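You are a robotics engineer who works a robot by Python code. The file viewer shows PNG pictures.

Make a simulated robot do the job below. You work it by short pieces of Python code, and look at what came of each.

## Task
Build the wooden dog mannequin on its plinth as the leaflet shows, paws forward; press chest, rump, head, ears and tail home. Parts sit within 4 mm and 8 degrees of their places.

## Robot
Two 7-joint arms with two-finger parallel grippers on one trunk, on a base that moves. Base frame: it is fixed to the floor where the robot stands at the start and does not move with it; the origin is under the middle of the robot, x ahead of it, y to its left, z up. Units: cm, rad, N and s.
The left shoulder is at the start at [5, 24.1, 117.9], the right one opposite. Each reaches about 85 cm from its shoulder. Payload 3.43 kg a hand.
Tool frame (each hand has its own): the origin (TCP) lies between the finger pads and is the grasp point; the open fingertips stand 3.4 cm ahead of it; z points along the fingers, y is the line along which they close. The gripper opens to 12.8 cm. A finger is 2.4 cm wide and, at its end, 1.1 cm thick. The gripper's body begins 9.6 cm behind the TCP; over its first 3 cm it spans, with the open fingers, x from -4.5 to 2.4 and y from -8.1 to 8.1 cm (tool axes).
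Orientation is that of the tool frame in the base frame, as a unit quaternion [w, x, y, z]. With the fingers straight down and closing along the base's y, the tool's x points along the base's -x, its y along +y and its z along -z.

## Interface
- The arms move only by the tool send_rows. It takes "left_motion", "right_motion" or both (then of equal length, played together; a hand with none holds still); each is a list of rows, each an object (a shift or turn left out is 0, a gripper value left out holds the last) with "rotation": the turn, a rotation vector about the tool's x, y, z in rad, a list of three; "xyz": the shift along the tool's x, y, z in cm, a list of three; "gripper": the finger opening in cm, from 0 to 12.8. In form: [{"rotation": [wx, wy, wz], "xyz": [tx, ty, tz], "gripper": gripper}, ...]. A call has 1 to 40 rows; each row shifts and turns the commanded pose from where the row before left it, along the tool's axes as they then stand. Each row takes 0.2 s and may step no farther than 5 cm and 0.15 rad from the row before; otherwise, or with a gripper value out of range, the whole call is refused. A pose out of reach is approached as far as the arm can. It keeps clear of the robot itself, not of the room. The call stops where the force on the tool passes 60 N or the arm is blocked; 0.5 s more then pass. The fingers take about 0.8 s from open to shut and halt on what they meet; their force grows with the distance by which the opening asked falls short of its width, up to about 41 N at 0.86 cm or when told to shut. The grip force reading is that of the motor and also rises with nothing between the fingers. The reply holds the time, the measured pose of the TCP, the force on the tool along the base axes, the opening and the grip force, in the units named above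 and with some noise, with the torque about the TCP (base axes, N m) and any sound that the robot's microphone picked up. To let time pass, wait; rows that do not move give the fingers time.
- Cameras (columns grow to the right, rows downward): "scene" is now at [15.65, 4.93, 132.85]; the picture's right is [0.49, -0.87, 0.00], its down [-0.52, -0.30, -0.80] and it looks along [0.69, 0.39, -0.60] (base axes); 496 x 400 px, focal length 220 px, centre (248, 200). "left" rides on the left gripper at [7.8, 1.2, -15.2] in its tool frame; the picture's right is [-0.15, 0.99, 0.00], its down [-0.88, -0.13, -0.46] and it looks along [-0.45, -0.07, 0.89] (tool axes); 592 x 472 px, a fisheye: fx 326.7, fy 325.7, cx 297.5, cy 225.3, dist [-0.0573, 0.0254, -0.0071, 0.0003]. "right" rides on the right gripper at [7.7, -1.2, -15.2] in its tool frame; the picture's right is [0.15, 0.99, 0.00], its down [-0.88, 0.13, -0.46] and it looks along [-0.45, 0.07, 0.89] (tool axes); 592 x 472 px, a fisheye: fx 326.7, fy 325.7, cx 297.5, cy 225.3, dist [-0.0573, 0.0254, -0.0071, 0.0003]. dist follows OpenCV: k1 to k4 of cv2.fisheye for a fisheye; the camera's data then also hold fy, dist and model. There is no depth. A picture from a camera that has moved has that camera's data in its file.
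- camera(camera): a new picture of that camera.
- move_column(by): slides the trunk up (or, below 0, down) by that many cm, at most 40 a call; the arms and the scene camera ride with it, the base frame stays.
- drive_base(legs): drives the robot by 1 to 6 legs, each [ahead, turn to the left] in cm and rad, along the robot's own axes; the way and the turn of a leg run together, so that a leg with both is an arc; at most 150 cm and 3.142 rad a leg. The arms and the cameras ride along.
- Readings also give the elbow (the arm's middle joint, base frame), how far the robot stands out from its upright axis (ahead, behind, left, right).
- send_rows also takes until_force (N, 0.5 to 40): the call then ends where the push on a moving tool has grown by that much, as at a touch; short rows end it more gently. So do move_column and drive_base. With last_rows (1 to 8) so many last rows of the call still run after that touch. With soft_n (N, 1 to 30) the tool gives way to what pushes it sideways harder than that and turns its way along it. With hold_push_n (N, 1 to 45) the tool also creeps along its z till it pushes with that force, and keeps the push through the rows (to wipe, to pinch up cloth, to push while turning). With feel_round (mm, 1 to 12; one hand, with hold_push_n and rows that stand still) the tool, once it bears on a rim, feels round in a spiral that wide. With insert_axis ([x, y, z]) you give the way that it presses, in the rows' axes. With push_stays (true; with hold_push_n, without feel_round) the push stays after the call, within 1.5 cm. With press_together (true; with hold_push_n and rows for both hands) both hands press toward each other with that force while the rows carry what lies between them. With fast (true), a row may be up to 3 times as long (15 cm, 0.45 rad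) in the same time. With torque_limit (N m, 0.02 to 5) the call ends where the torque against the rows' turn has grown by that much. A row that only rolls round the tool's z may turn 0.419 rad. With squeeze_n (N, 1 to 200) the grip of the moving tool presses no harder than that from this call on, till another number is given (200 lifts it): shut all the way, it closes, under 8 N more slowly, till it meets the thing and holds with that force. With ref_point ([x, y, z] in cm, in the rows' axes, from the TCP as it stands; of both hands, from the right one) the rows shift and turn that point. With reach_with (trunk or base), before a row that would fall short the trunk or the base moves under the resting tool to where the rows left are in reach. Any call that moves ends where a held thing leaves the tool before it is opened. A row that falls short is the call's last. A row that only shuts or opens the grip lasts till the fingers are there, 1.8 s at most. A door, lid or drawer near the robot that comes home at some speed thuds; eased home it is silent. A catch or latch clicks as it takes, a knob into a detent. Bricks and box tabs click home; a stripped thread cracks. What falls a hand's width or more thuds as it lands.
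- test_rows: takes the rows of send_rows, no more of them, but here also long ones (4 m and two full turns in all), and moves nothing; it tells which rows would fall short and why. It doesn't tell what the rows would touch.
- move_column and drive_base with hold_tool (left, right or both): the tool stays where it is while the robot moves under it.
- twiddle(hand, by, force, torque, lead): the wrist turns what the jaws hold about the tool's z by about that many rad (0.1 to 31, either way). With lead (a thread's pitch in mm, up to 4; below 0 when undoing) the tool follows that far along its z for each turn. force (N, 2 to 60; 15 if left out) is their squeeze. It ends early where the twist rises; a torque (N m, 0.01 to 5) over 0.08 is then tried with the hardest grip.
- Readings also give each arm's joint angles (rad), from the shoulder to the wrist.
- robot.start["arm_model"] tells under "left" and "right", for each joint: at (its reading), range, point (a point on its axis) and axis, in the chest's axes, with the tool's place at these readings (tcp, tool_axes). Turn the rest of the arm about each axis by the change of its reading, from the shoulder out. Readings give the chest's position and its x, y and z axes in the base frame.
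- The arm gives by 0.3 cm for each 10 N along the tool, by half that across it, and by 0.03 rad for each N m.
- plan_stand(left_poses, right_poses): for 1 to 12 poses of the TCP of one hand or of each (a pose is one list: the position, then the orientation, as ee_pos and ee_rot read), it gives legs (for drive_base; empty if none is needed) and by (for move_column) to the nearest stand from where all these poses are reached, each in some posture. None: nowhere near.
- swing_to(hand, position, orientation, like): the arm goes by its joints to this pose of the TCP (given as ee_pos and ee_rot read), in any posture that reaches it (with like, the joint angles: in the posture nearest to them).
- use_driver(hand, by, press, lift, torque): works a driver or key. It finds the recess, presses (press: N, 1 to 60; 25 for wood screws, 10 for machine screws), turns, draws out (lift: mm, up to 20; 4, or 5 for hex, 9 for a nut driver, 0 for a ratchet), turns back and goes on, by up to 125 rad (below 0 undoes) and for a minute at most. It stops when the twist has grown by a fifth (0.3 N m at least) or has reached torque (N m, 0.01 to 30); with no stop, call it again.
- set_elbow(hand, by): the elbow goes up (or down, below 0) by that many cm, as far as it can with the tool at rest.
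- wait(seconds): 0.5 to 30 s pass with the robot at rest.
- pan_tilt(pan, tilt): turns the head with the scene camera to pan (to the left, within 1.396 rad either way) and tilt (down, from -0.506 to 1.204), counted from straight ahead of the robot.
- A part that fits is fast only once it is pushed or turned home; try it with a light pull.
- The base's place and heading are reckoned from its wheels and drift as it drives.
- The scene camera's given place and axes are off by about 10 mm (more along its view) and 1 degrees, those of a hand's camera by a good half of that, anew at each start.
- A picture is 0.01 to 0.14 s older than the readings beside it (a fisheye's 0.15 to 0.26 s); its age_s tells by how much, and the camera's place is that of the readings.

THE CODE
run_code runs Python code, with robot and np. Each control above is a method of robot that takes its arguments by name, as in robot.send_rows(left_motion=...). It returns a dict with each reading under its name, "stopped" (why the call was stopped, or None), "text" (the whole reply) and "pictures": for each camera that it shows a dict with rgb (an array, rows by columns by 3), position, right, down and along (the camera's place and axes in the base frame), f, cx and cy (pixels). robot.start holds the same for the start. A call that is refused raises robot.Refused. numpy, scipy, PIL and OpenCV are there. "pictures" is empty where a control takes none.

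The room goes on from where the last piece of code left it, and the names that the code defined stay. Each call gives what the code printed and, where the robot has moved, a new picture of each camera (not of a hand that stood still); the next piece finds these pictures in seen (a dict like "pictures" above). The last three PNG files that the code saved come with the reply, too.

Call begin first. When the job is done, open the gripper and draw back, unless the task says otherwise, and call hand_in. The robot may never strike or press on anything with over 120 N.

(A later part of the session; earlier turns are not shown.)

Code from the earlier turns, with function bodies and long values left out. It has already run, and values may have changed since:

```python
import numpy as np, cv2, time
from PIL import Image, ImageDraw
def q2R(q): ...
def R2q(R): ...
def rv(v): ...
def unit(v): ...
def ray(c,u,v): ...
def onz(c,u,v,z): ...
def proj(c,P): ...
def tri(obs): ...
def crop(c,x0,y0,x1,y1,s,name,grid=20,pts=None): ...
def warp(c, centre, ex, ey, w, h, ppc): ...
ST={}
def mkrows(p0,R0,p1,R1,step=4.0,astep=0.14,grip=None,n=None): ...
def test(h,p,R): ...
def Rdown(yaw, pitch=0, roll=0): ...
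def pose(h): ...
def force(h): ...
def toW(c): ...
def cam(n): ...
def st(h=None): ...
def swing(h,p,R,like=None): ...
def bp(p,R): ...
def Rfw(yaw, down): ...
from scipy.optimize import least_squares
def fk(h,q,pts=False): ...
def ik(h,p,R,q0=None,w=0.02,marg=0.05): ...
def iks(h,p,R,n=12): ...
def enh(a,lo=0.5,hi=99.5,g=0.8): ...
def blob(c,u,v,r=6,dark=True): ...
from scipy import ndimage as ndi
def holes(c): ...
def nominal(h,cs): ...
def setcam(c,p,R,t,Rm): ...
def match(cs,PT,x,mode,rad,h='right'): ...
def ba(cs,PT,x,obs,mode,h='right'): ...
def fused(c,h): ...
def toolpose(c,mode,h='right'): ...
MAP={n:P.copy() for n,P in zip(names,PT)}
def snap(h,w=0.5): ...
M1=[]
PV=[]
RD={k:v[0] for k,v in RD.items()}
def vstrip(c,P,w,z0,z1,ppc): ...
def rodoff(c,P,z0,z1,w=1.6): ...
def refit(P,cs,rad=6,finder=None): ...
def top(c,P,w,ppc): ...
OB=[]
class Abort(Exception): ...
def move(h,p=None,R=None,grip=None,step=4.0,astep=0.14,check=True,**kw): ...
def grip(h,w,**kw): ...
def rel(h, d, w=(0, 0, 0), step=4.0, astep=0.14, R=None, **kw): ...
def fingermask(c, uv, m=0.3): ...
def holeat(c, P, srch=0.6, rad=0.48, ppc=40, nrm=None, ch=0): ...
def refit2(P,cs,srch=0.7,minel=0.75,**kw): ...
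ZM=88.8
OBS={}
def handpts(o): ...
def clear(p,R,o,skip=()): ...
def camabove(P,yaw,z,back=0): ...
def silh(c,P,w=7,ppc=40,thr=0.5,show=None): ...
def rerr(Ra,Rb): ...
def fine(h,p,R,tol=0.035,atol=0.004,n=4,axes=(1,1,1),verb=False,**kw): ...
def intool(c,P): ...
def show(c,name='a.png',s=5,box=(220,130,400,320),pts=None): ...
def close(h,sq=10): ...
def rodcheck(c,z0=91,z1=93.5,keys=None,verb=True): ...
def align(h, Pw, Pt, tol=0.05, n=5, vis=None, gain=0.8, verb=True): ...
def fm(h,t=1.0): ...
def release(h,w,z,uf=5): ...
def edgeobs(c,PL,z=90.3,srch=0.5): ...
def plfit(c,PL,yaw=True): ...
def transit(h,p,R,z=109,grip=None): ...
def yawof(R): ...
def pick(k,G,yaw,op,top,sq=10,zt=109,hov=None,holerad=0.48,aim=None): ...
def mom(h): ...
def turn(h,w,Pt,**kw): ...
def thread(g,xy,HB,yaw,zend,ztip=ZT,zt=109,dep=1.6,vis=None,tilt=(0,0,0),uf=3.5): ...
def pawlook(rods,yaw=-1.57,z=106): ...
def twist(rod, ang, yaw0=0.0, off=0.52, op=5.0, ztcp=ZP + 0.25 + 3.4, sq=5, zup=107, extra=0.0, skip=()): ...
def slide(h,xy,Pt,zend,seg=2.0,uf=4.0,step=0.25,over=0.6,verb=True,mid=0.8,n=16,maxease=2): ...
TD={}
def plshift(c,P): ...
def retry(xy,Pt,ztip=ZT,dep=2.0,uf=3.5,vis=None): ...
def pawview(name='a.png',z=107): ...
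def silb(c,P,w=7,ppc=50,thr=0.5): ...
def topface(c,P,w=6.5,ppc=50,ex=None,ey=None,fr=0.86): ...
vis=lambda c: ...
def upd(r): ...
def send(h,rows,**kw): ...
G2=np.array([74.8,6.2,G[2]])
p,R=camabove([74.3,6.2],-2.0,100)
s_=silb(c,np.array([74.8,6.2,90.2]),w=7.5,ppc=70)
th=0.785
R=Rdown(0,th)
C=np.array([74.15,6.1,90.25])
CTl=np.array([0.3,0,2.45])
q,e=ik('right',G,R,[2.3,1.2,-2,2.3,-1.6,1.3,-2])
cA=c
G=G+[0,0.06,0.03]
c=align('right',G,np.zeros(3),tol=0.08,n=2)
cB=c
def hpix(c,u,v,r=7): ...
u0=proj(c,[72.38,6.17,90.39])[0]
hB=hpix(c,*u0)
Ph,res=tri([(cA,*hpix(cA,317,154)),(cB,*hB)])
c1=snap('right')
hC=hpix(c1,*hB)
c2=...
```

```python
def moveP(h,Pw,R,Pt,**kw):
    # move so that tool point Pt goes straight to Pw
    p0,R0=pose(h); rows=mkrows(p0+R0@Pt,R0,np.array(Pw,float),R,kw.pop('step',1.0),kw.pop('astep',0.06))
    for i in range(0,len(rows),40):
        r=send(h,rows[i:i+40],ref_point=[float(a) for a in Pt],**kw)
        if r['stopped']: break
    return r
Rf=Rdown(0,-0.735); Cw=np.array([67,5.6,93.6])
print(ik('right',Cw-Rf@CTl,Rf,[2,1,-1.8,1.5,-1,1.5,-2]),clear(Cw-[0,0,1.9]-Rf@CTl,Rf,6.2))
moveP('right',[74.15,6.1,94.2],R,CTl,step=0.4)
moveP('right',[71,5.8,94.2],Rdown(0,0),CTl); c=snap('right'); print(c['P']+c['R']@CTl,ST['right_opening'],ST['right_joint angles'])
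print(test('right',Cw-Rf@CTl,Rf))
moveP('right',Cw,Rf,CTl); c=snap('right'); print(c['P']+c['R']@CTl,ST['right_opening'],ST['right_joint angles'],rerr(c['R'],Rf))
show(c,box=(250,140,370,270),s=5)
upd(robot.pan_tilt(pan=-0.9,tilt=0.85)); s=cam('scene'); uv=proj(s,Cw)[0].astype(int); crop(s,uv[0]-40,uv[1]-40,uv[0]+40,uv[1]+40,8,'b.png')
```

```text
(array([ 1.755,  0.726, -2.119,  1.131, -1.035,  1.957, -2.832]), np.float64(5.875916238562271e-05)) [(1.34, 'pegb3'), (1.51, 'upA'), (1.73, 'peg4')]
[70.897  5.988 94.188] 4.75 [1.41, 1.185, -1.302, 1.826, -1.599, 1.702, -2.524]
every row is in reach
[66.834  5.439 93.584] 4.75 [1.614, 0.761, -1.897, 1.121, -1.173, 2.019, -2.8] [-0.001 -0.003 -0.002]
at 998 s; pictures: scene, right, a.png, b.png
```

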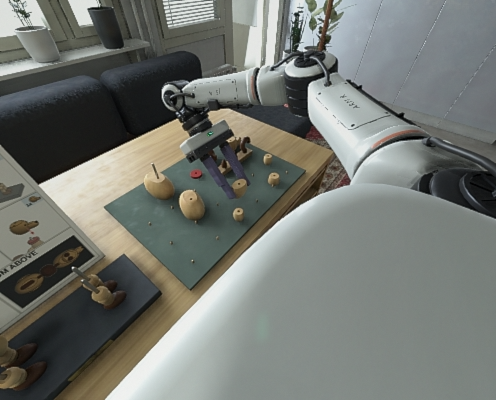

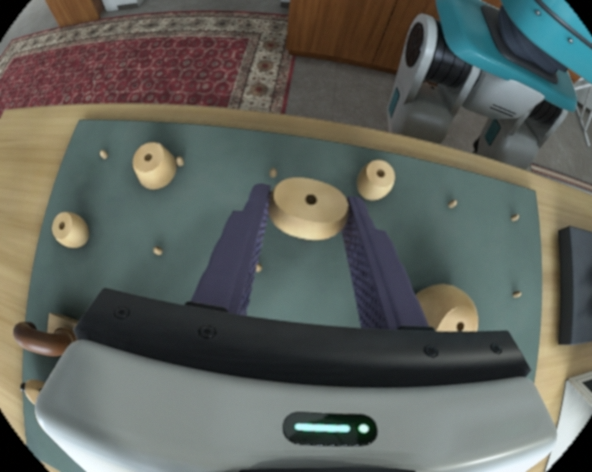

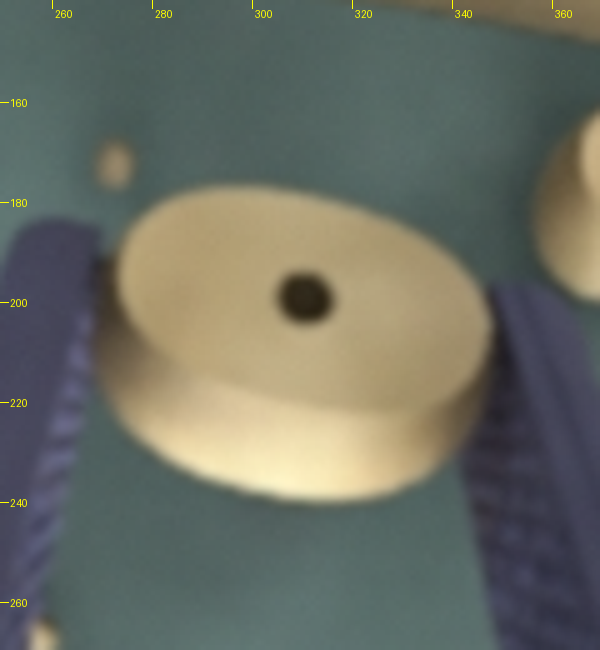

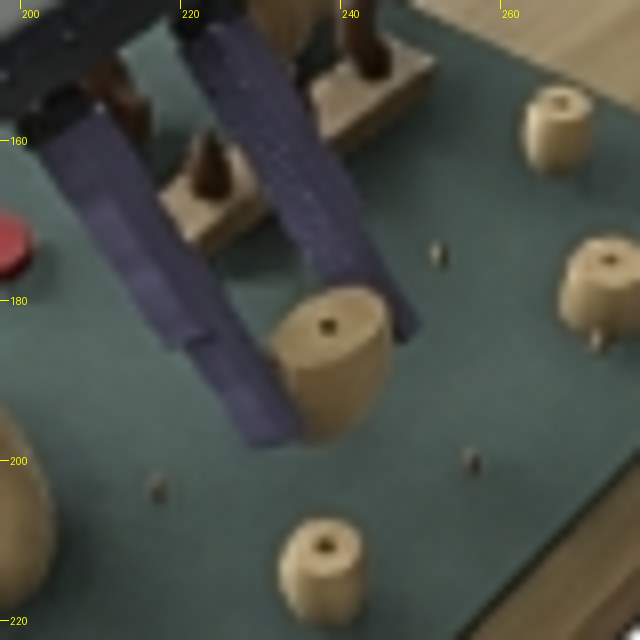

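```python
c=snap('right'); print(c['P']+c['R']@CTl,ST['right_opening'],ST['right_gripper_force'])
assert 4.6<ST['right_opening']<4.9
r=rel('right',[0,0,-2.4],step=0.12,until_force=3); c=snap('right'); print(c['P']+c['R']@CTl,force('right'),rerr(c['R'],Rf),ST['right_opening'])
show(c,box=(250,140,370,270),s=5)
```

```text
[66.823  5.43  93.576] 4.75 12.1
   STOP stopped in row 19 (right hand): the force on the tool changed by as much as
[66.973  5.526 91.786] [0.  0.  0.7] [ 0.    -0.003  0.   ] 4.75
at 1003 s; pictures: scene, right, a.png
```

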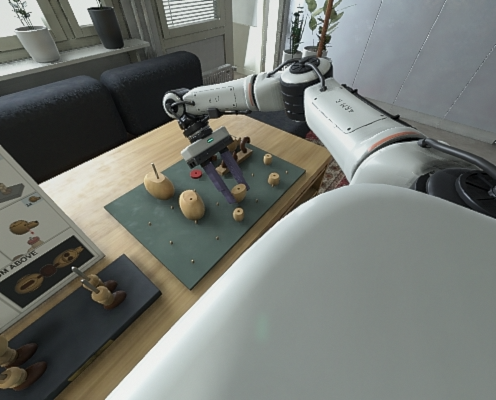

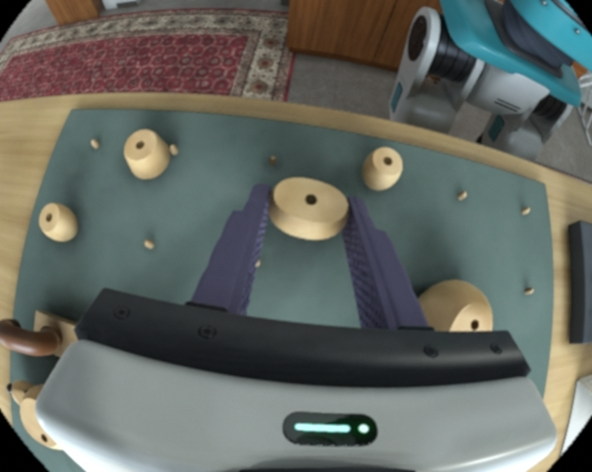

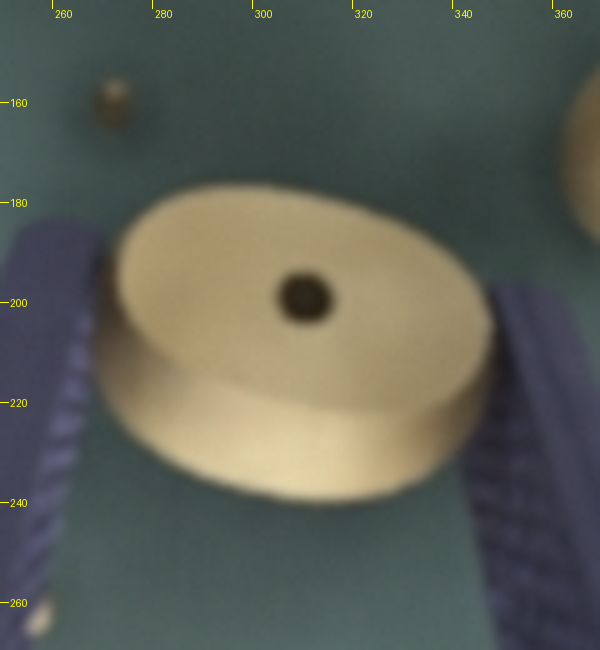

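```python
grip('right',6.4); c=snap('right',1.0); cR=c
rel('right',[1.0,0,2.0],step=0.4,until_force=4); rel('right',[0,0,4],step=1)
move('right',[72,5.5,102],Rdown(-0.4,-0.2)); cS=snap('right')
p,R=camabove([67,5.5],-1.0,102); move('right',p,R); c=snap('right'); k='thighA'; TD[k]=c
P,n,e=refit2([67,5.5,93.43],[cR,cS,c],0.7); print(P,n,e)
MAP[k]=holeat(c,np.r_[P[:2],93.43])[0]; print(MAP[k])
z_,im=topface(c,MAP[k],ex=np.array([0,1.,0]),ey=np.array([1.,0,0])); print(z_,np.degrees(z_[2])); Image.fromarray(im).resize((650,650)).save('a.png')
upd(robot.pan_tilt(pan=-0.2,tilt=0.75))
```

```text
[67.239  5.496 93.509] 3 0.5312459150169743
[67.23   5.566 93.43 ]
[-0.021  0.038  0.097  2.33   1.396  2.032] 5.55816846878441
at 1013 s; pictures: scene, right, a.png
```

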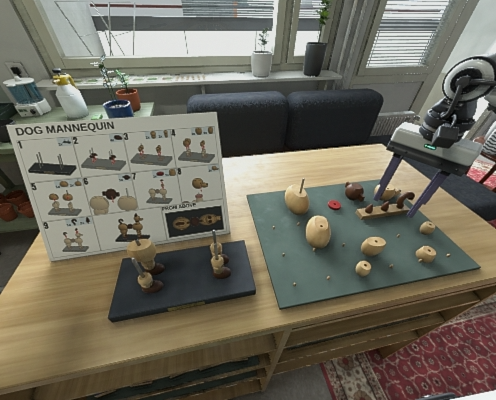

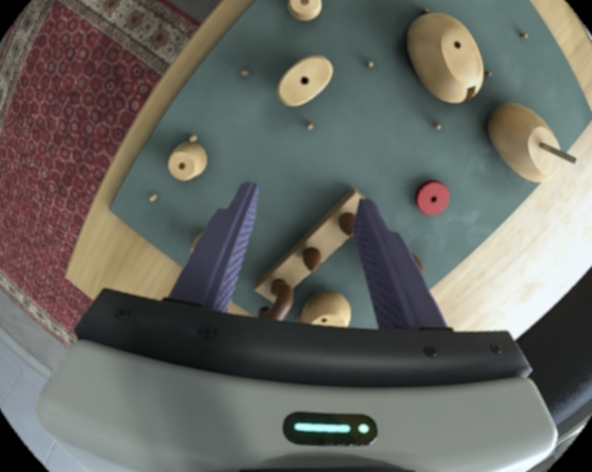

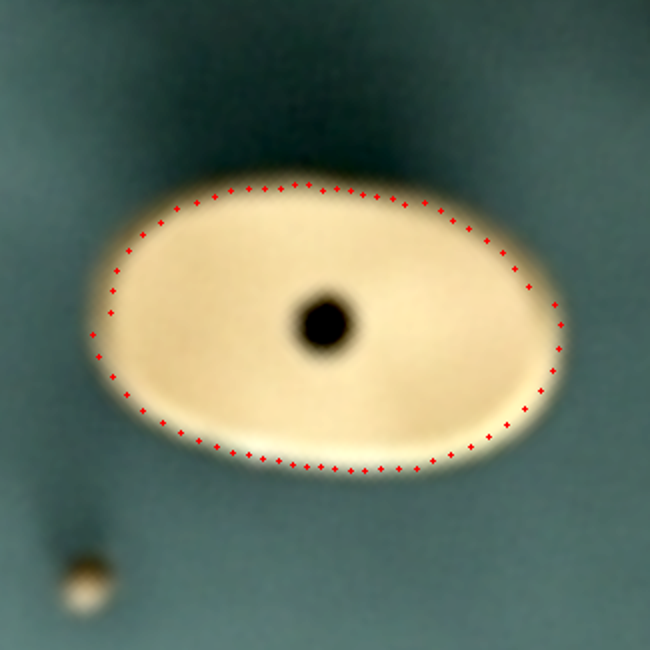

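```python
g=pick(k,np.r_[MAP[k][:2],93.43-2.6+3.4],-np.pi/2-0.09,4.4,MAP[k],sq=14,zt=102); print(g['H'],g['up'])
assert 2.6<ST['right_opening']<3.1 and np.abs(g['H'][:2]).max()<0.25
c=snap('right'); z_,im=topface(c,c['P']+c['R']@g['H'],ex=c['R'][:,0],ey=c['R'][:,1]); print(z_,np.degrees(z_[2])); Image.fromarray(im).save('b.png')
```

```text
clear [(1.03, 'pegb3'), (1.84, 'pegb2'), (2.34, 'upA')]
hover err [ 0.063 -0.039 -0.01 ] [-0.004  0.002  0.002] [ 0.03  -0.066]
grasp err [ 0.029 -0.062 -0.013] [-0.003  0.001  0.002]
closed 2.87 11.5 F [-1.043 -0.048  0.1  ]
hole [-0.062  0.026  0.813] [-0.056 -0.004  0.813] [-0.056 -0.02   0.813] F [-0.049  0.218 -0.2  ] 2.87
[-0.056 -0.02   0.813] [ 0.004  0.    -1.   ]
[-0.035 -0.018  0.036  2.123  1.333  2.189] 2.0769537587129627
at 1025 s; pictures: scene, right, a.png, b.png
```

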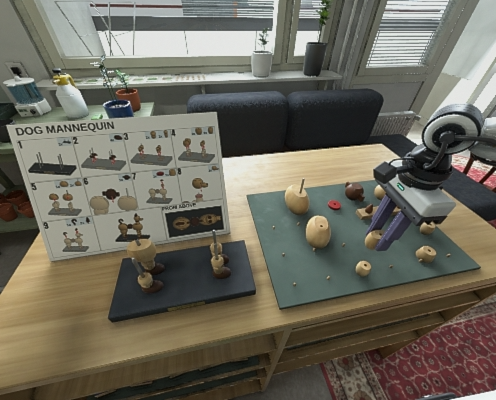

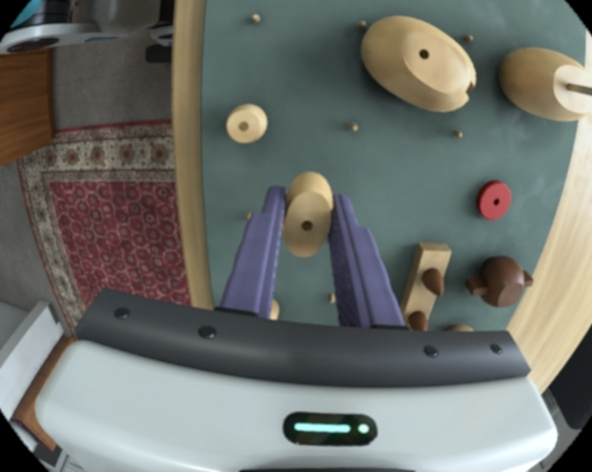

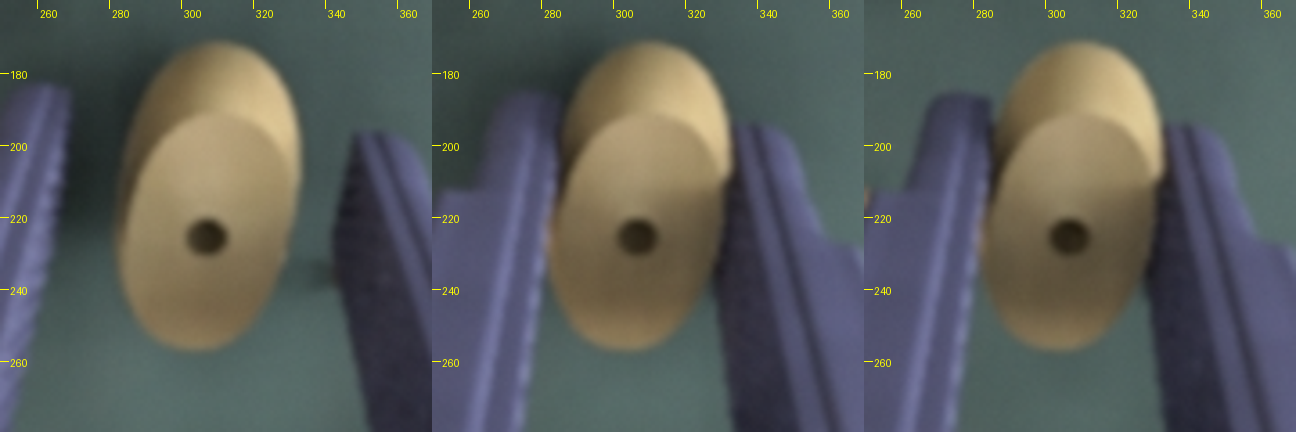

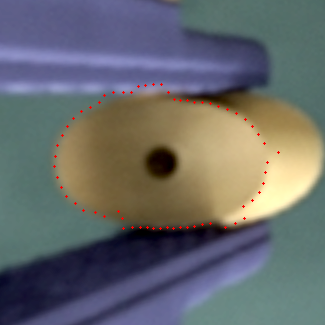

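```python
def transit(h,p,R,z=109,grip=None):
    held=0.3<ST[h+'_opening'] and ST[h+'_gripper_force']>2.5 and grip is None
    sp=2.0 if held else 4.0
    p0,R0=pose(h)
    if p0[2]<z-0.5: move(h,np.r_[p0[:2],z],R0,step=1.2 if held else 2.5)
    y0=yawof(R0);y1=yawof(R); n=int(np.ceil(abs(y1-y0)/2.0))
    for i in range(1,n): move(h,np.r_[p0[:2]+(np.array(p[:2])-p0[:2])*i/n,z],Rdown(y0+(y1-y0)*i/n),grip=grip,step=sp,astep=0.1 if held else 0.14)
    move(h,np.r_[p[:2],z],R,grip=grip,step=sp,astep=0.1 if held else 0.14)
rod='HN'
c,Pt,ok=thread(g,RD[rod]+[0,0.05,0],4.63,-np.pi/2,94.9,dep=2.0,zt=109)
if ok:
    P=c['P']+c['R']@Pt; dz=c['P'][2]-3.4-99.85; print('down by',dz)
    r=rel('right',[0,0,-dz],step=0.2,until_force=4); c=snap('right',1.0); print(c['P']+c['R']@Pt,c['P'],force('right'))
    show(c,'c.png',box=(240,130,380,290),s=4)
```

```text
align [-0.109  0.034 -0.509] None
  align [-0.067  0.04  -0.185] None
  align [ 0.027  0.105 -0.074] None
  align [-0.058  0.043 -0.086] None
  align [-0.05  -0.103 -0.009] None
rot [-0.002 -0.001  0.002]
entered [67.426 55.689 99.338] [-1.067 -0.97  -0.4  ] [-0.024 -0.015 -0.01 ] hole [-0.029  0.015  0.813]
down by 1.5316027116640356
[67.453 55.634 97.816] [ 67.478  55.701 103.259] [-1.261 -2.571  0.3  ]
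at 1047 s; pictures: scene, right, b.png, c.png
```

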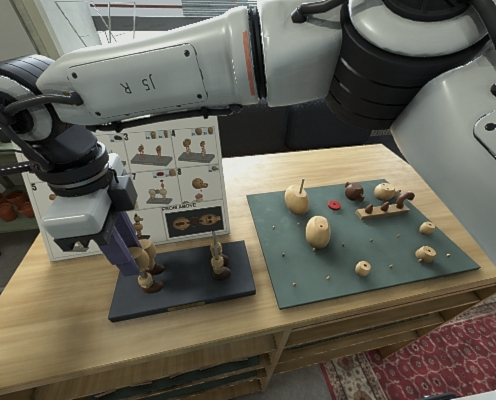

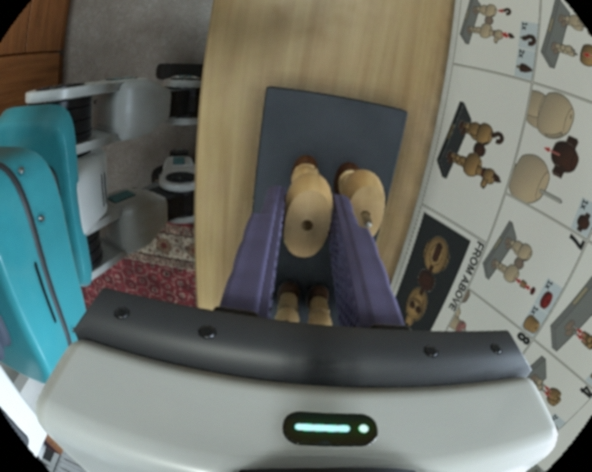

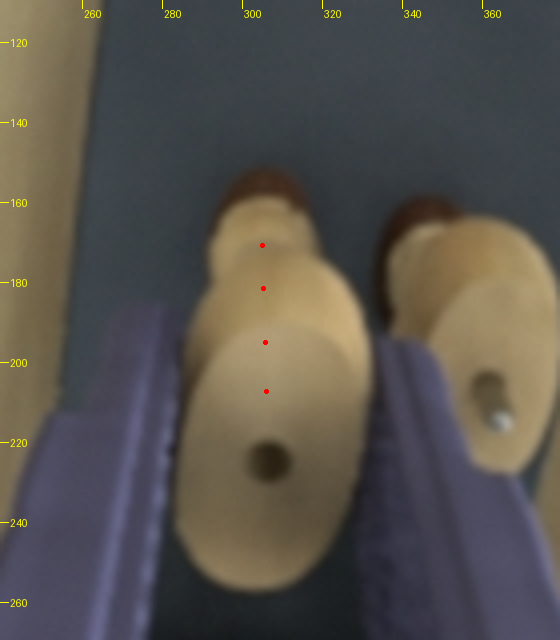

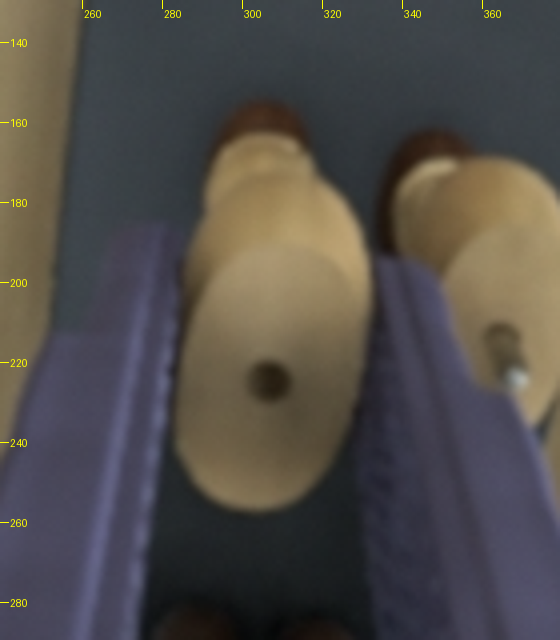

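```python
rel('right',[-0.02,-0.05,0]); print(fm('right'))
grip('right',3.3); c=snap('right',1.0); print(ST['right_opening'],force('right')); show(c,'c.png',box=(240,130,400,290),s=4)
rel('right',[0,0,3],step=0.5,until_force=4); rel('right',[0,0,2.5],step=1)
def thighlook():
    T=[]
    for rod in('HF','HN'):
        p,R=camabove(RD[rod],-1.57,107); transit('right',p,R,107); c=snap('right')
        s_=silb(c,np.r_[RD[rod][:2],98.6],w=5.6,ppc=70,thr=0.45); print(rod,round(np.degrees(s_['ang']-np.pi/2),1),s_['len'],s_['wid'],s_['mid']-RD[rod][:2]); T.append(s_['im'])
    Image.fromarray(np.hstack(T)).save('a.png')
thighlook()
```

```text
[ 1.091  0.655 -1.7  ]
3.36 [ 0.631  0.461 -0.1  ]
HF 0.9 4.93371542680707 2.966268468231381 [0.129 0.057]
HN -0.1 4.928942504987566 2.943458587072908 [0.044 0.   ]
at 1056 s; pictures: scene, right, c.png, a.png
```

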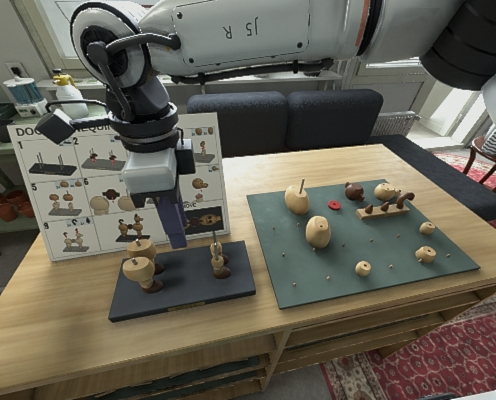

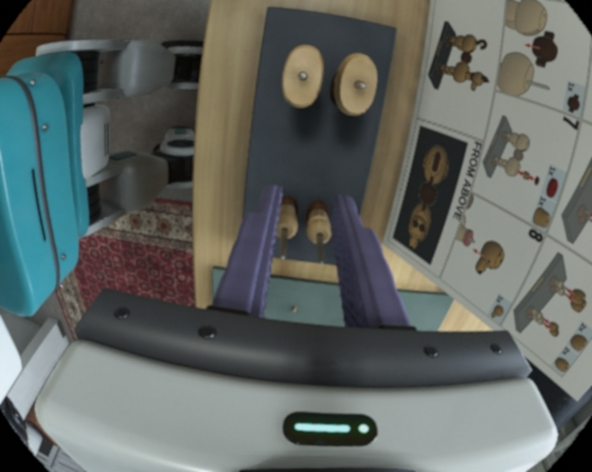

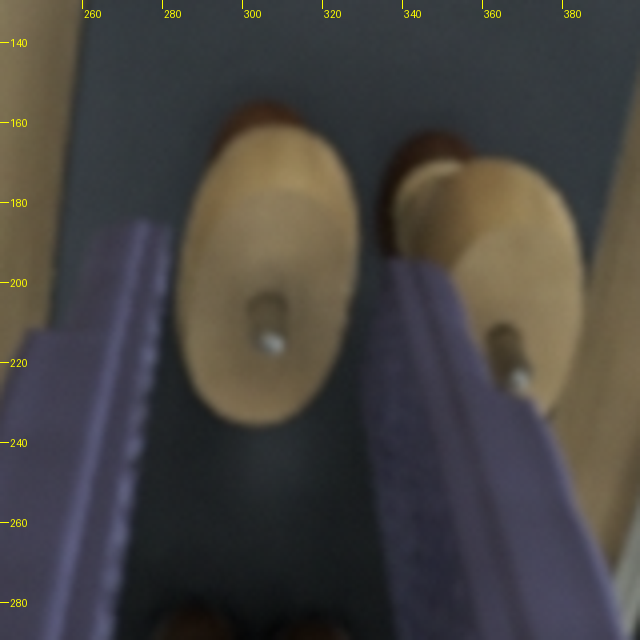

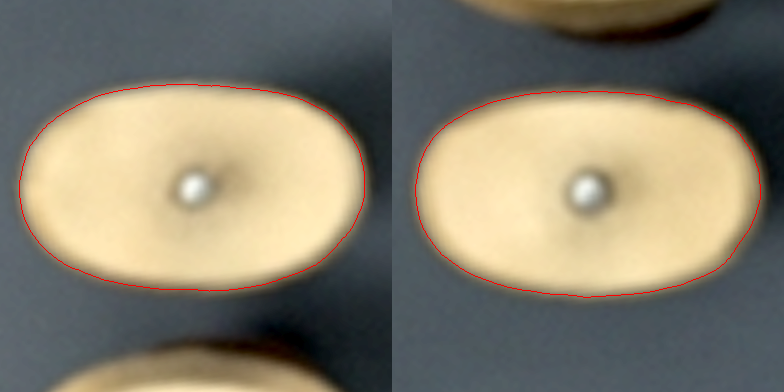

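```python
def lift(h1,holerad=0.48,n=5,dz=0.5,uf=6):
    c0=snap('right',0.5); xy=c0['P'][:2].copy(); c2=c0
    for i in range(n):
        e=np.clip(0.5*(xy-c2['P'][:2]),-0.05,0.05)
        r=rel('right',[e[0],e[1],dz],step=0.15,until_force=uf); c2=snap('right',0.6)
        h2=intool(c2,holeat(c2,c2['P']+c2['R']@h1,rad=holerad)[0])
        if r['stopped'] or np.abs(h2-h1).max()>0.09:
            show(c2,box=(240,140,380,290),s=4); raise Abort('lift: %s %s F %s'%(h1,h2,force('right')))
    return c2,h2
def pick(k,G,yaw,op,top,sq=14,zt=109,hov=None,holerad=0.48,nl=5):
    R=Rdown(yaw); G=np.array(G,float); cl=clear(G,R,op,[k]); print('clear',cl)
    if cl[0][0]<0.25: raise Abort('tight')
    transit('right',G,R,zt,grip=op)
    hz=(top[2]+3.4+0.5) if hov is None else hov
    move('right',np.r_[G[:2],hz],R,step=2.5)
    c=snap('right'); w=rerr(c['R'],R)
    if np.abs(w).max()>0.008: rel('right',[0,0,0],w)
    vis=lambda c:(holeat(c,top,rad=holerad)[0]-top)[:2]
    c=align('right',np.r_[G[:2],hz],np.zeros(3),tol=0.08,n=2,vis=vis,verb=False); print('hover err',c['e'],rerr(c['R'],R),vis(c))
    r=rel('right',[0,0,G[2]-c['P'][2]],step=0.5,until_force=4)
    if r['stopped']: raise Abort('touched')
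    c=align('right',G,np.zeros(3),tol=0.06,n=3,vis=vis,verb=False); print('grasp err',c['e'],rerr(c['R'],R))
    h0=intool(c,holeat(c,top,rad=holerad)[0]); close('right',sq)
    c1=snap('right'); h1=intool(c1,holeat(c1,top,rad=holerad)[0])
    c2,h2=lift(h1,holerad,nl)
    print('hole',h0,h1,h2,'F',force('right'),ST['right_opening'])
    Image.fromarray(np.hstack([np.array(crop(a,250,160,370,280,3.6,None)) for a in(c,c1,c2)])).save('a.png')
    OBS.pop(k,None)
    return dict(H=h2,up=c1['R'].T@np.array([0,0,1.]),Rg=c1['R'])
k='upA'
g=pick(k,np.r_[MAP[k][:2],ZM+0.7+3.4],-0.4,4.2,MAP[k]); print(g['H'],g['up'])
assert 2.3<ST['right_opening']<2.8
rod='FF'
c,Pt,ok=thread(g,RD[rod]+[0,-0.03,0],3.26,0,96.32,dep=2.0)
if ok:
    c,ok=slide('right',(c['P']+c['R']@Pt),Pt,96.32,uf=5,mid=1.6,maxease=0); print(ok); show(c,'c.png',box=(250,130,370,290),s=4)
```

```text
clear [(3.51, 'pegb2'), (3.79, 'peg6'), (5.18, 'rump')]
hover err [ 0.036  0.058 -0.025] [0.001 0.004 0.006] [0.006 0.006]
grasp err [ 0.057  0.042 -0.008] [0.001 0.005 0.007]
closed 2.55 11.7 F [-1.334  0.024  0.3  ]
hole [-0.032  0.064  0.848] [-0.053 -0.042  0.848] [-0.04  -0.039  0.848] F [ 0.218  0.049 -1.   ] 2.55
[-0.04  -0.039  0.848] [-0.005  0.001 -1.   ]
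  align [-0.095 -0.05  -0.569] [-0.011 -0.052]
  align [ 0.011  0.02  -0.154] [-0.017 -0.015]
rot [-0.004  0.005 -0.   ]
entered [71.016 41.635 99.103] [ 0.582 -0.97   0.2  ] [-0.005 -0.019  0.03 ] hole [-0.04  -0.044  0.848]
  slide [71.016 41.637 99.103] F [-0.776  0.606  0.3  ] M [-0.02  -0.039  0.03 ]
  slide [71.019 41.607 97.128] F [ 0.194  0.364 -0.1  ] M [ 0.005 -0.019  0.04 ]
   STOP stopped in row 15 (right hand): the force on the tool changed by as much as
  down [71.08  41.595 96.221] [0. 0. 0.] [-0.019  0.046 -0.01 ]
True
at 1103 s; pictures: scene, right, a.png, b.png, c.png
```

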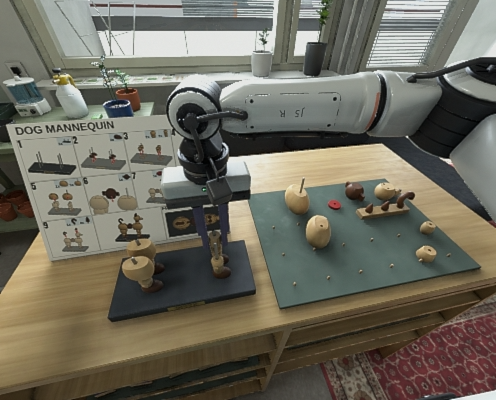

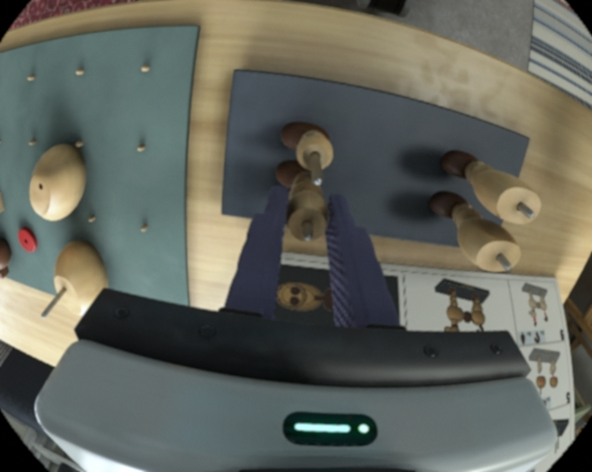

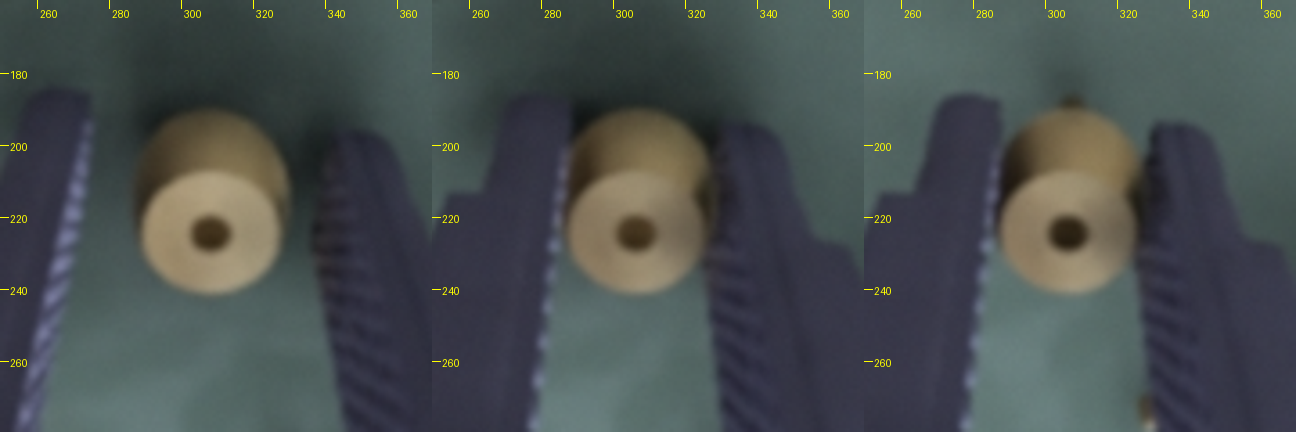

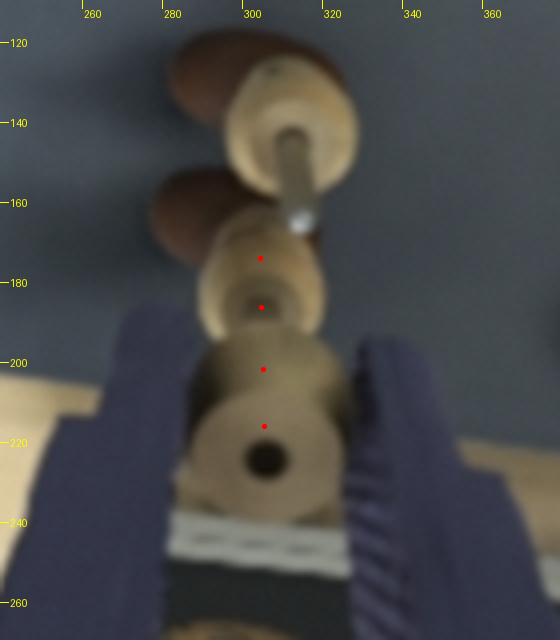

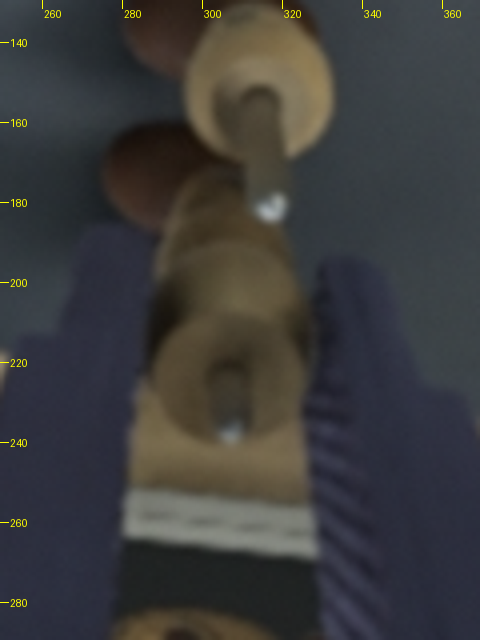

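```python
release('right',3.9,108)
k='upB'
g=pick(k,np.r_[MAP[k][:2],ZM+0.7+3.4],-0.9,4.2,MAP[k]); print(g['H'],g['up'])
assert 2.3<ST['right_opening']<2.8
rod='FN'
c,Pt,ok=thread(g,RD[rod]+[0,-0.04,0],3.26,0,96.27,dep=2.0)
if ok:
    c,ok=slide('right',(c['P']+c['R']@Pt),Pt,96.27,uf=5,mid=1.6,maxease=0); print(ok); show(c,'c.png',box=(250,130,370,290),s=4)
```

```text
opened 3.93 [-0.728 -0.024 -0.8  ]
clear [(3.25, 'rack'), (3.54, 'tail'), (3.68, 'peg8')]
hover err [ 0.034 -0.047 -0.041] [0.002 0.003 0.002] [ 0.118 -0.075]
grasp err [-0.03  -0.028  0.069] [0.002 0.001 0.001]
closed 2.54 11.8 F [ 0.606 -0.461  0.4  ]
hole [-0.013 -0.042  0.771] [-0.08   0.011  0.702] [-0.032  0.01   0.702] F [ 0.194 -0.049 -0.1  ] 2.54
[-0.032  0.01   0.702] [ 0.002 -0.004 -1.   ]
  align [-0.005  0.029 -0.521] [ 0.026 -0.098]
  align [ 0.009  0.023 -0.174] [ 0.037 -0.095]
rot [-0.005 -0.002 -0.001]
entered [67.759 41.665 99.237] [-0.024 -0.097 -0.5  ] [0.002 0.01  0.01 ] hole [-0.034 -0.018  0.702]
  slide [67.759 41.666 99.239] F [ 0.073 -0.121  0.4  ] M [-0.021 -0.013  0.02 ]
  slide [67.759 41.603 97.246] F [-0.606  0.461 -1.1  ] M [-0.001 -0.017  0.02 ]
   STOP stopped in row 13 (right hand): the force on the tool changed by as much as
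  down [67.768 41.726 96.318] [-0.267  0.17  -0.2  ] [-0.024 -0.015 -0.02 ]
True
at 1156 s; pictures: scene, right, a.png, b.png, c.png
```

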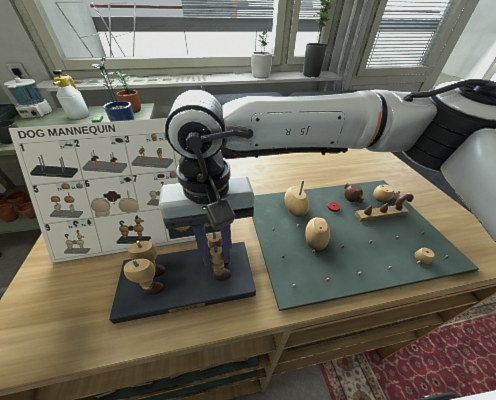

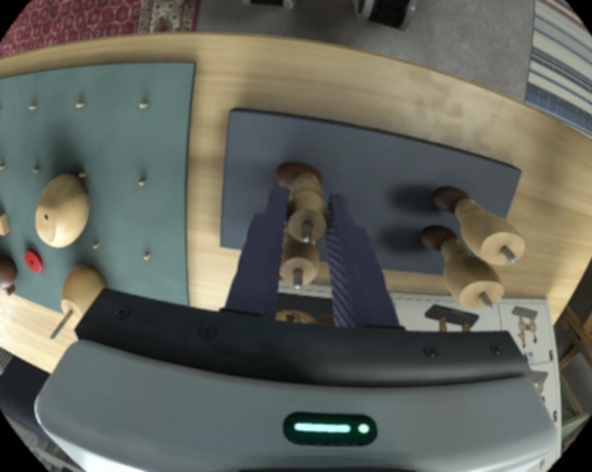

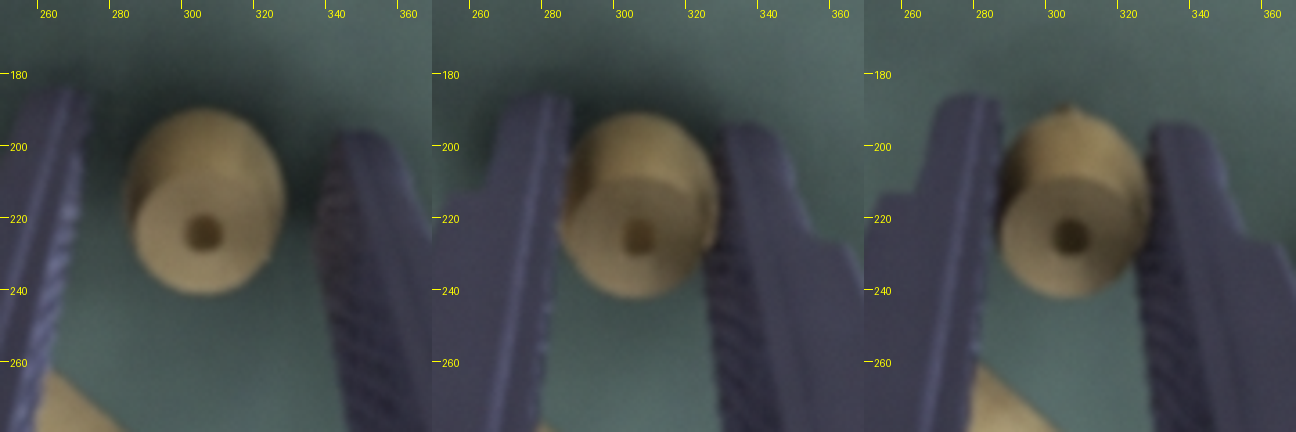

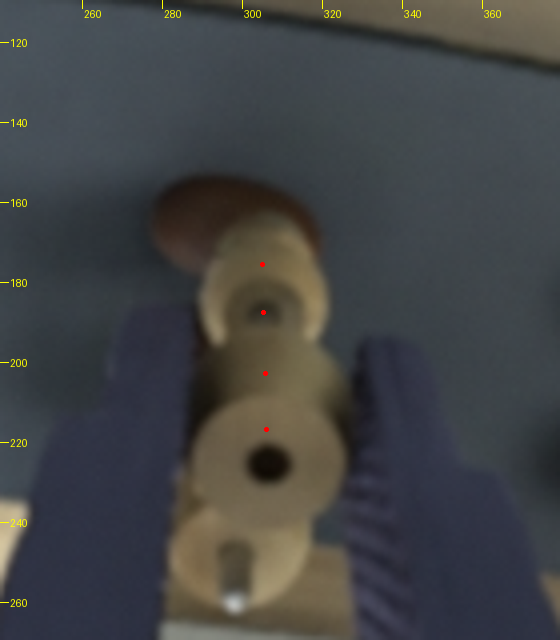

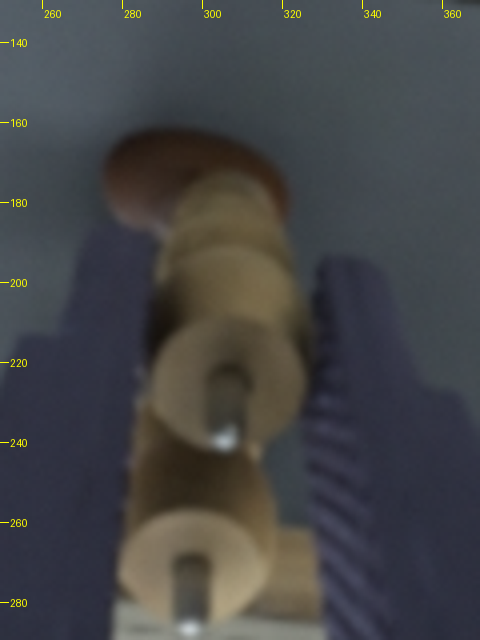

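```python
release('right',3.9,108)
pawview('b.png')
T=[]
for k,P,yaw,z in[('rump',[74.4,15.8,91.8],-1.3,102),('chest',[86.0,16.8,92],-2.2,107),('waist',[86.8,-2.2,91],-2.6,103),('head',[84.7,-11.5,91],-2.6,103)]:
    p,R=camabove(P,yaw,z); print(k,p,clear(p,R,4))
    transit('right',p,R,107); move('right',p,R); c=snap('right'); TD[k]=c; M1.append(c)
    T.append(enh(top(c,np.array(P),11,50)))
Image.fromarray(np.vstack([np.hstack(T[:2]),np.hstack(T[2:])])).save('a.png')
```

```text
opened 3.91 [ 0.388 -0.509  0.2  ]
(array([0.035, 0.039, 0.   ]), array([18, 23,  0,  3]), np.float64(0.007090935221471119))
(array([ 0.059, -0.123, -0.003]), array([13, 11,  0, 11]), np.float64(0.01604466987805265))
rump [ 77.976   8.339 102.   ] [(4.5, 'rump'), (4.64, 'chest'), (7.47, 'ear1')]
chest [ 82.379   9.361 107.   ] [(6.16, 'chest'), (9.5, 'rump'), (9.6, 'ear1')]
waist [ 80.567  -7.642 103.   ] [(2.6, 'tail'), (5.6, 'ear1'), (5.6, 'ear2')]
head [ 78.467 -16.942 103.   ] [(2.6, 'tail'), (6.21, 'ear2'), (6.3, 'head')]
at 1177 s; pictures: scene, right, b.png, a.png
```

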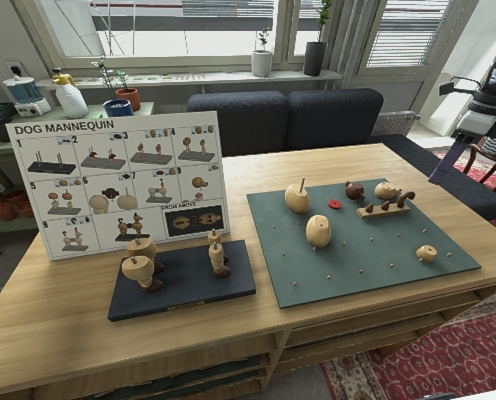

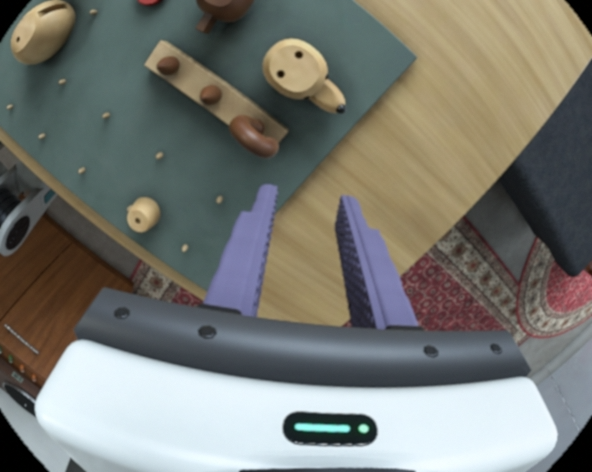

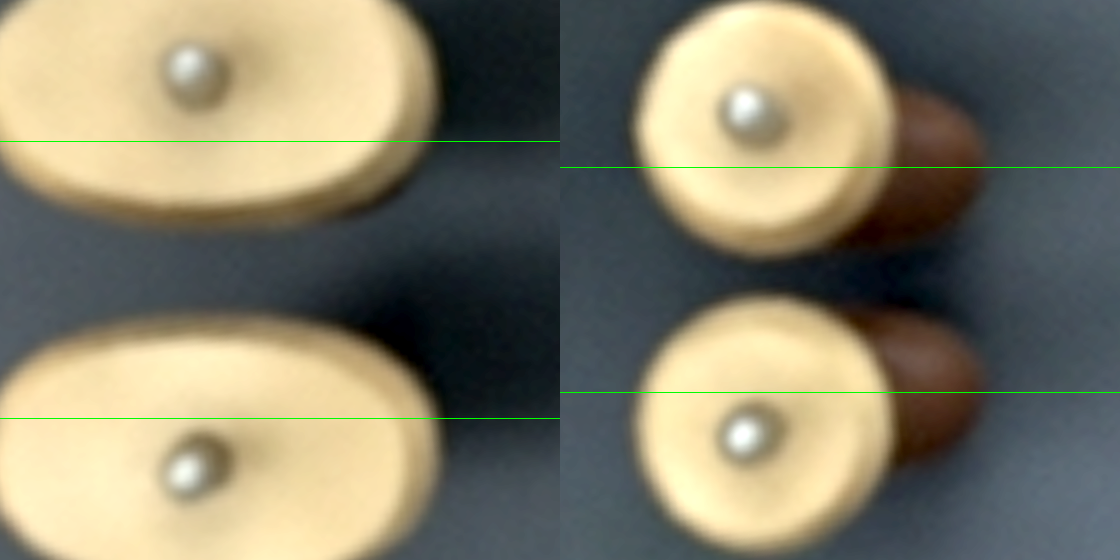

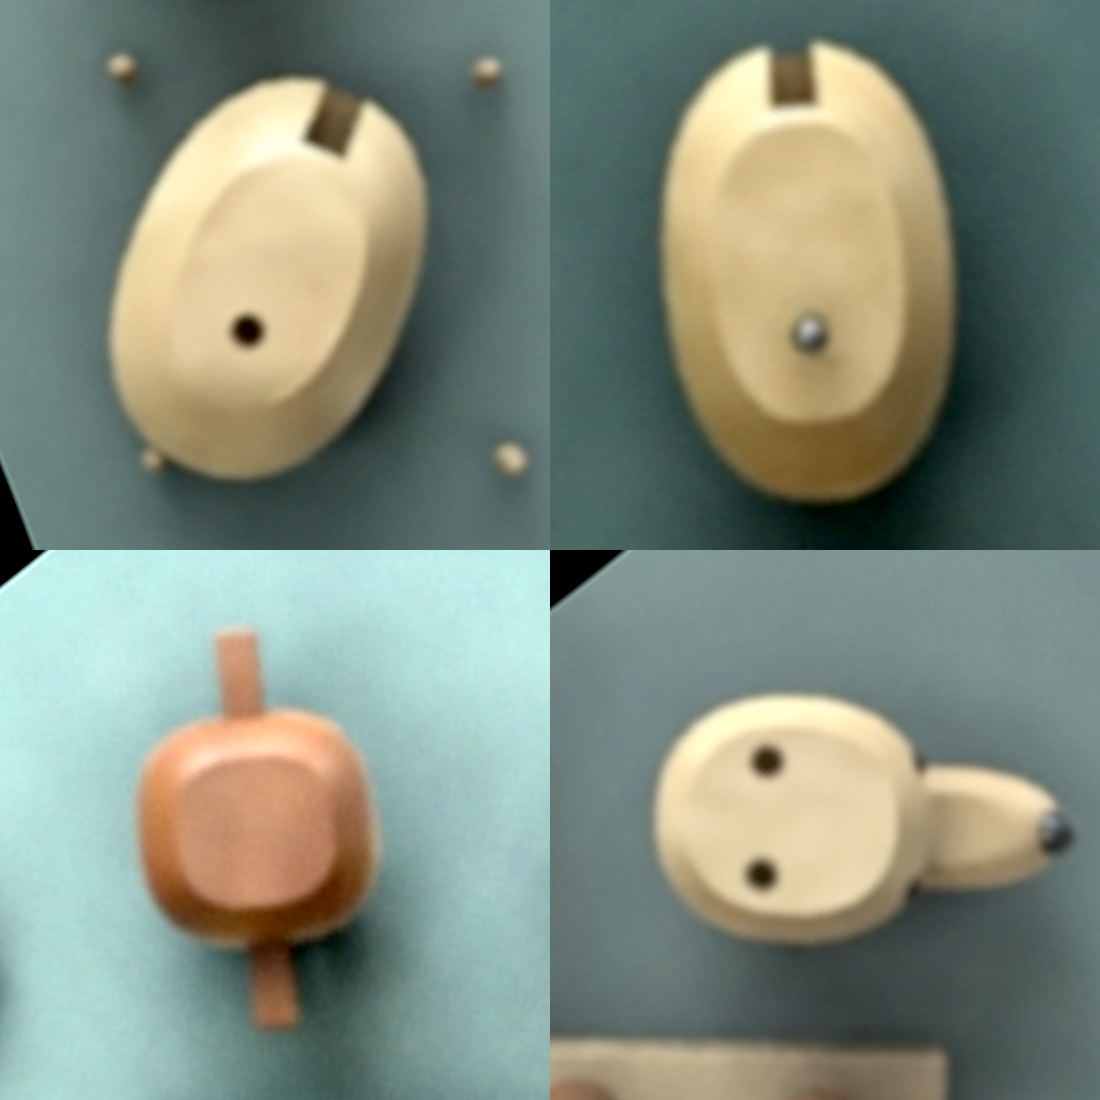

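```python
def outline(c,P,a0,b0,ang0,ppc=50,band=0.5,skipang=None,ch=0):
    w=2*a0+2.5; a=warp(c,P,[1,0,0],[0,1,0],w,w,ppc).astype(float); f=ndi.gaussian_filter(a[...,0]-0.8*a[...,2],1.5); pts=[]
    for t in np.arange(0,2*np.pi,0.05):
        if skipang and skipang(t): continue
        r0=(abs(np.cos(t)/a0)**2.3+abs(np.sin(t)/b0)**2.3)**(-1/2.3); rr=np.arange(r0-band,r0+band,0.01); tt=t+ang0
        pr=ndi.map_coordinates(f,[(rr*np.sin(tt)+w/2)*ppc-.5,(rr*np.cos(tt)+w/2)*ppc-.5],order=1); gd=np.clip(-np.gradient(pr),0,None); i=gd.argmax(); wt=np.clip(gd-0.5*gd[i],0,None)*(np.abs(rr-rr[i])<0.2); r_=(wt*rr).sum()/wt.sum()
        pts.append((r_*np.cos(tt),r_*np.sin(tt)))
    pts=np.array(pts)
    def res(z):
        d=pts-z[:2]; x=d@[np.cos(z[2]),np.sin(z[2])]; y=d@[-np.sin(z[2]),np.cos(z[2])]
        return ((np.abs(x/z[3])**z[5]+np.abs(y/z[4])**z[5])**(1/z[5])-1)*3
    s_=least_squares(res,[0,0,ang0,a0,b0,2.3],loss='cauchy',f_scale=0.03); z=s_.x.copy(); z[:2]+=P[:2]
    return z,np.median(np.abs(s_.fun))
sk=lambda t:t<0.2 or t>2*np.pi-0.2
zr,e=outline(TD['rump'],np.array([74.35,15.9,91.6]),4.25,2.9,-0.4,skipang=sk); print('rump',zr,e)
zc,e=outline(TD['chest'],np.array([86.05,16.65,92]),4.65,2.9,0.05,skipang=sk); print('chest',zc,e)
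P,n,e=refit2(MAP['rump'],M1+PV,0.3); print('tail hole',P,n,e,holeat(TD['rump'],P)[0]); MAP['rump']=P
print('hole dir',np.arctan2(*(zr[:2]-holeat(TD['rump'],P)[0][:2])[::-1]),np.linalg.norm(zr[:2]-holeat(TD['rump'],P)[0][:2]))
T=[]
for c_ in [OB[0],M1[4],M1[5],M1[3],PV[0],TD['rump']]:
    T.append(enh(vstrip(c_,[85.0,16.62],7,88,103,28)[0])); T[-1][:,98]=(255,0,0)
    for z in range(89,103): T[-1][int((103-z)*28),:8 if z%5 else 25]=(255,255,0)
Image.fromarray(np.hstack(T)).save('a.png')
```

```text
rump [74.324 15.93  -0.388  4.115  2.849  2.256] 0.005869440772426904
chest [86.076 17.07   0.067  4.574  2.889  2.304] 0.009444276543678243
tail hole [73.434 16.251 94.013] 16 0.47364114844468486 [73.395 16.301 94.013]
hole dir -0.3797166971755012 0.9997314285133037
at 1177 s; pictures: a.png
```

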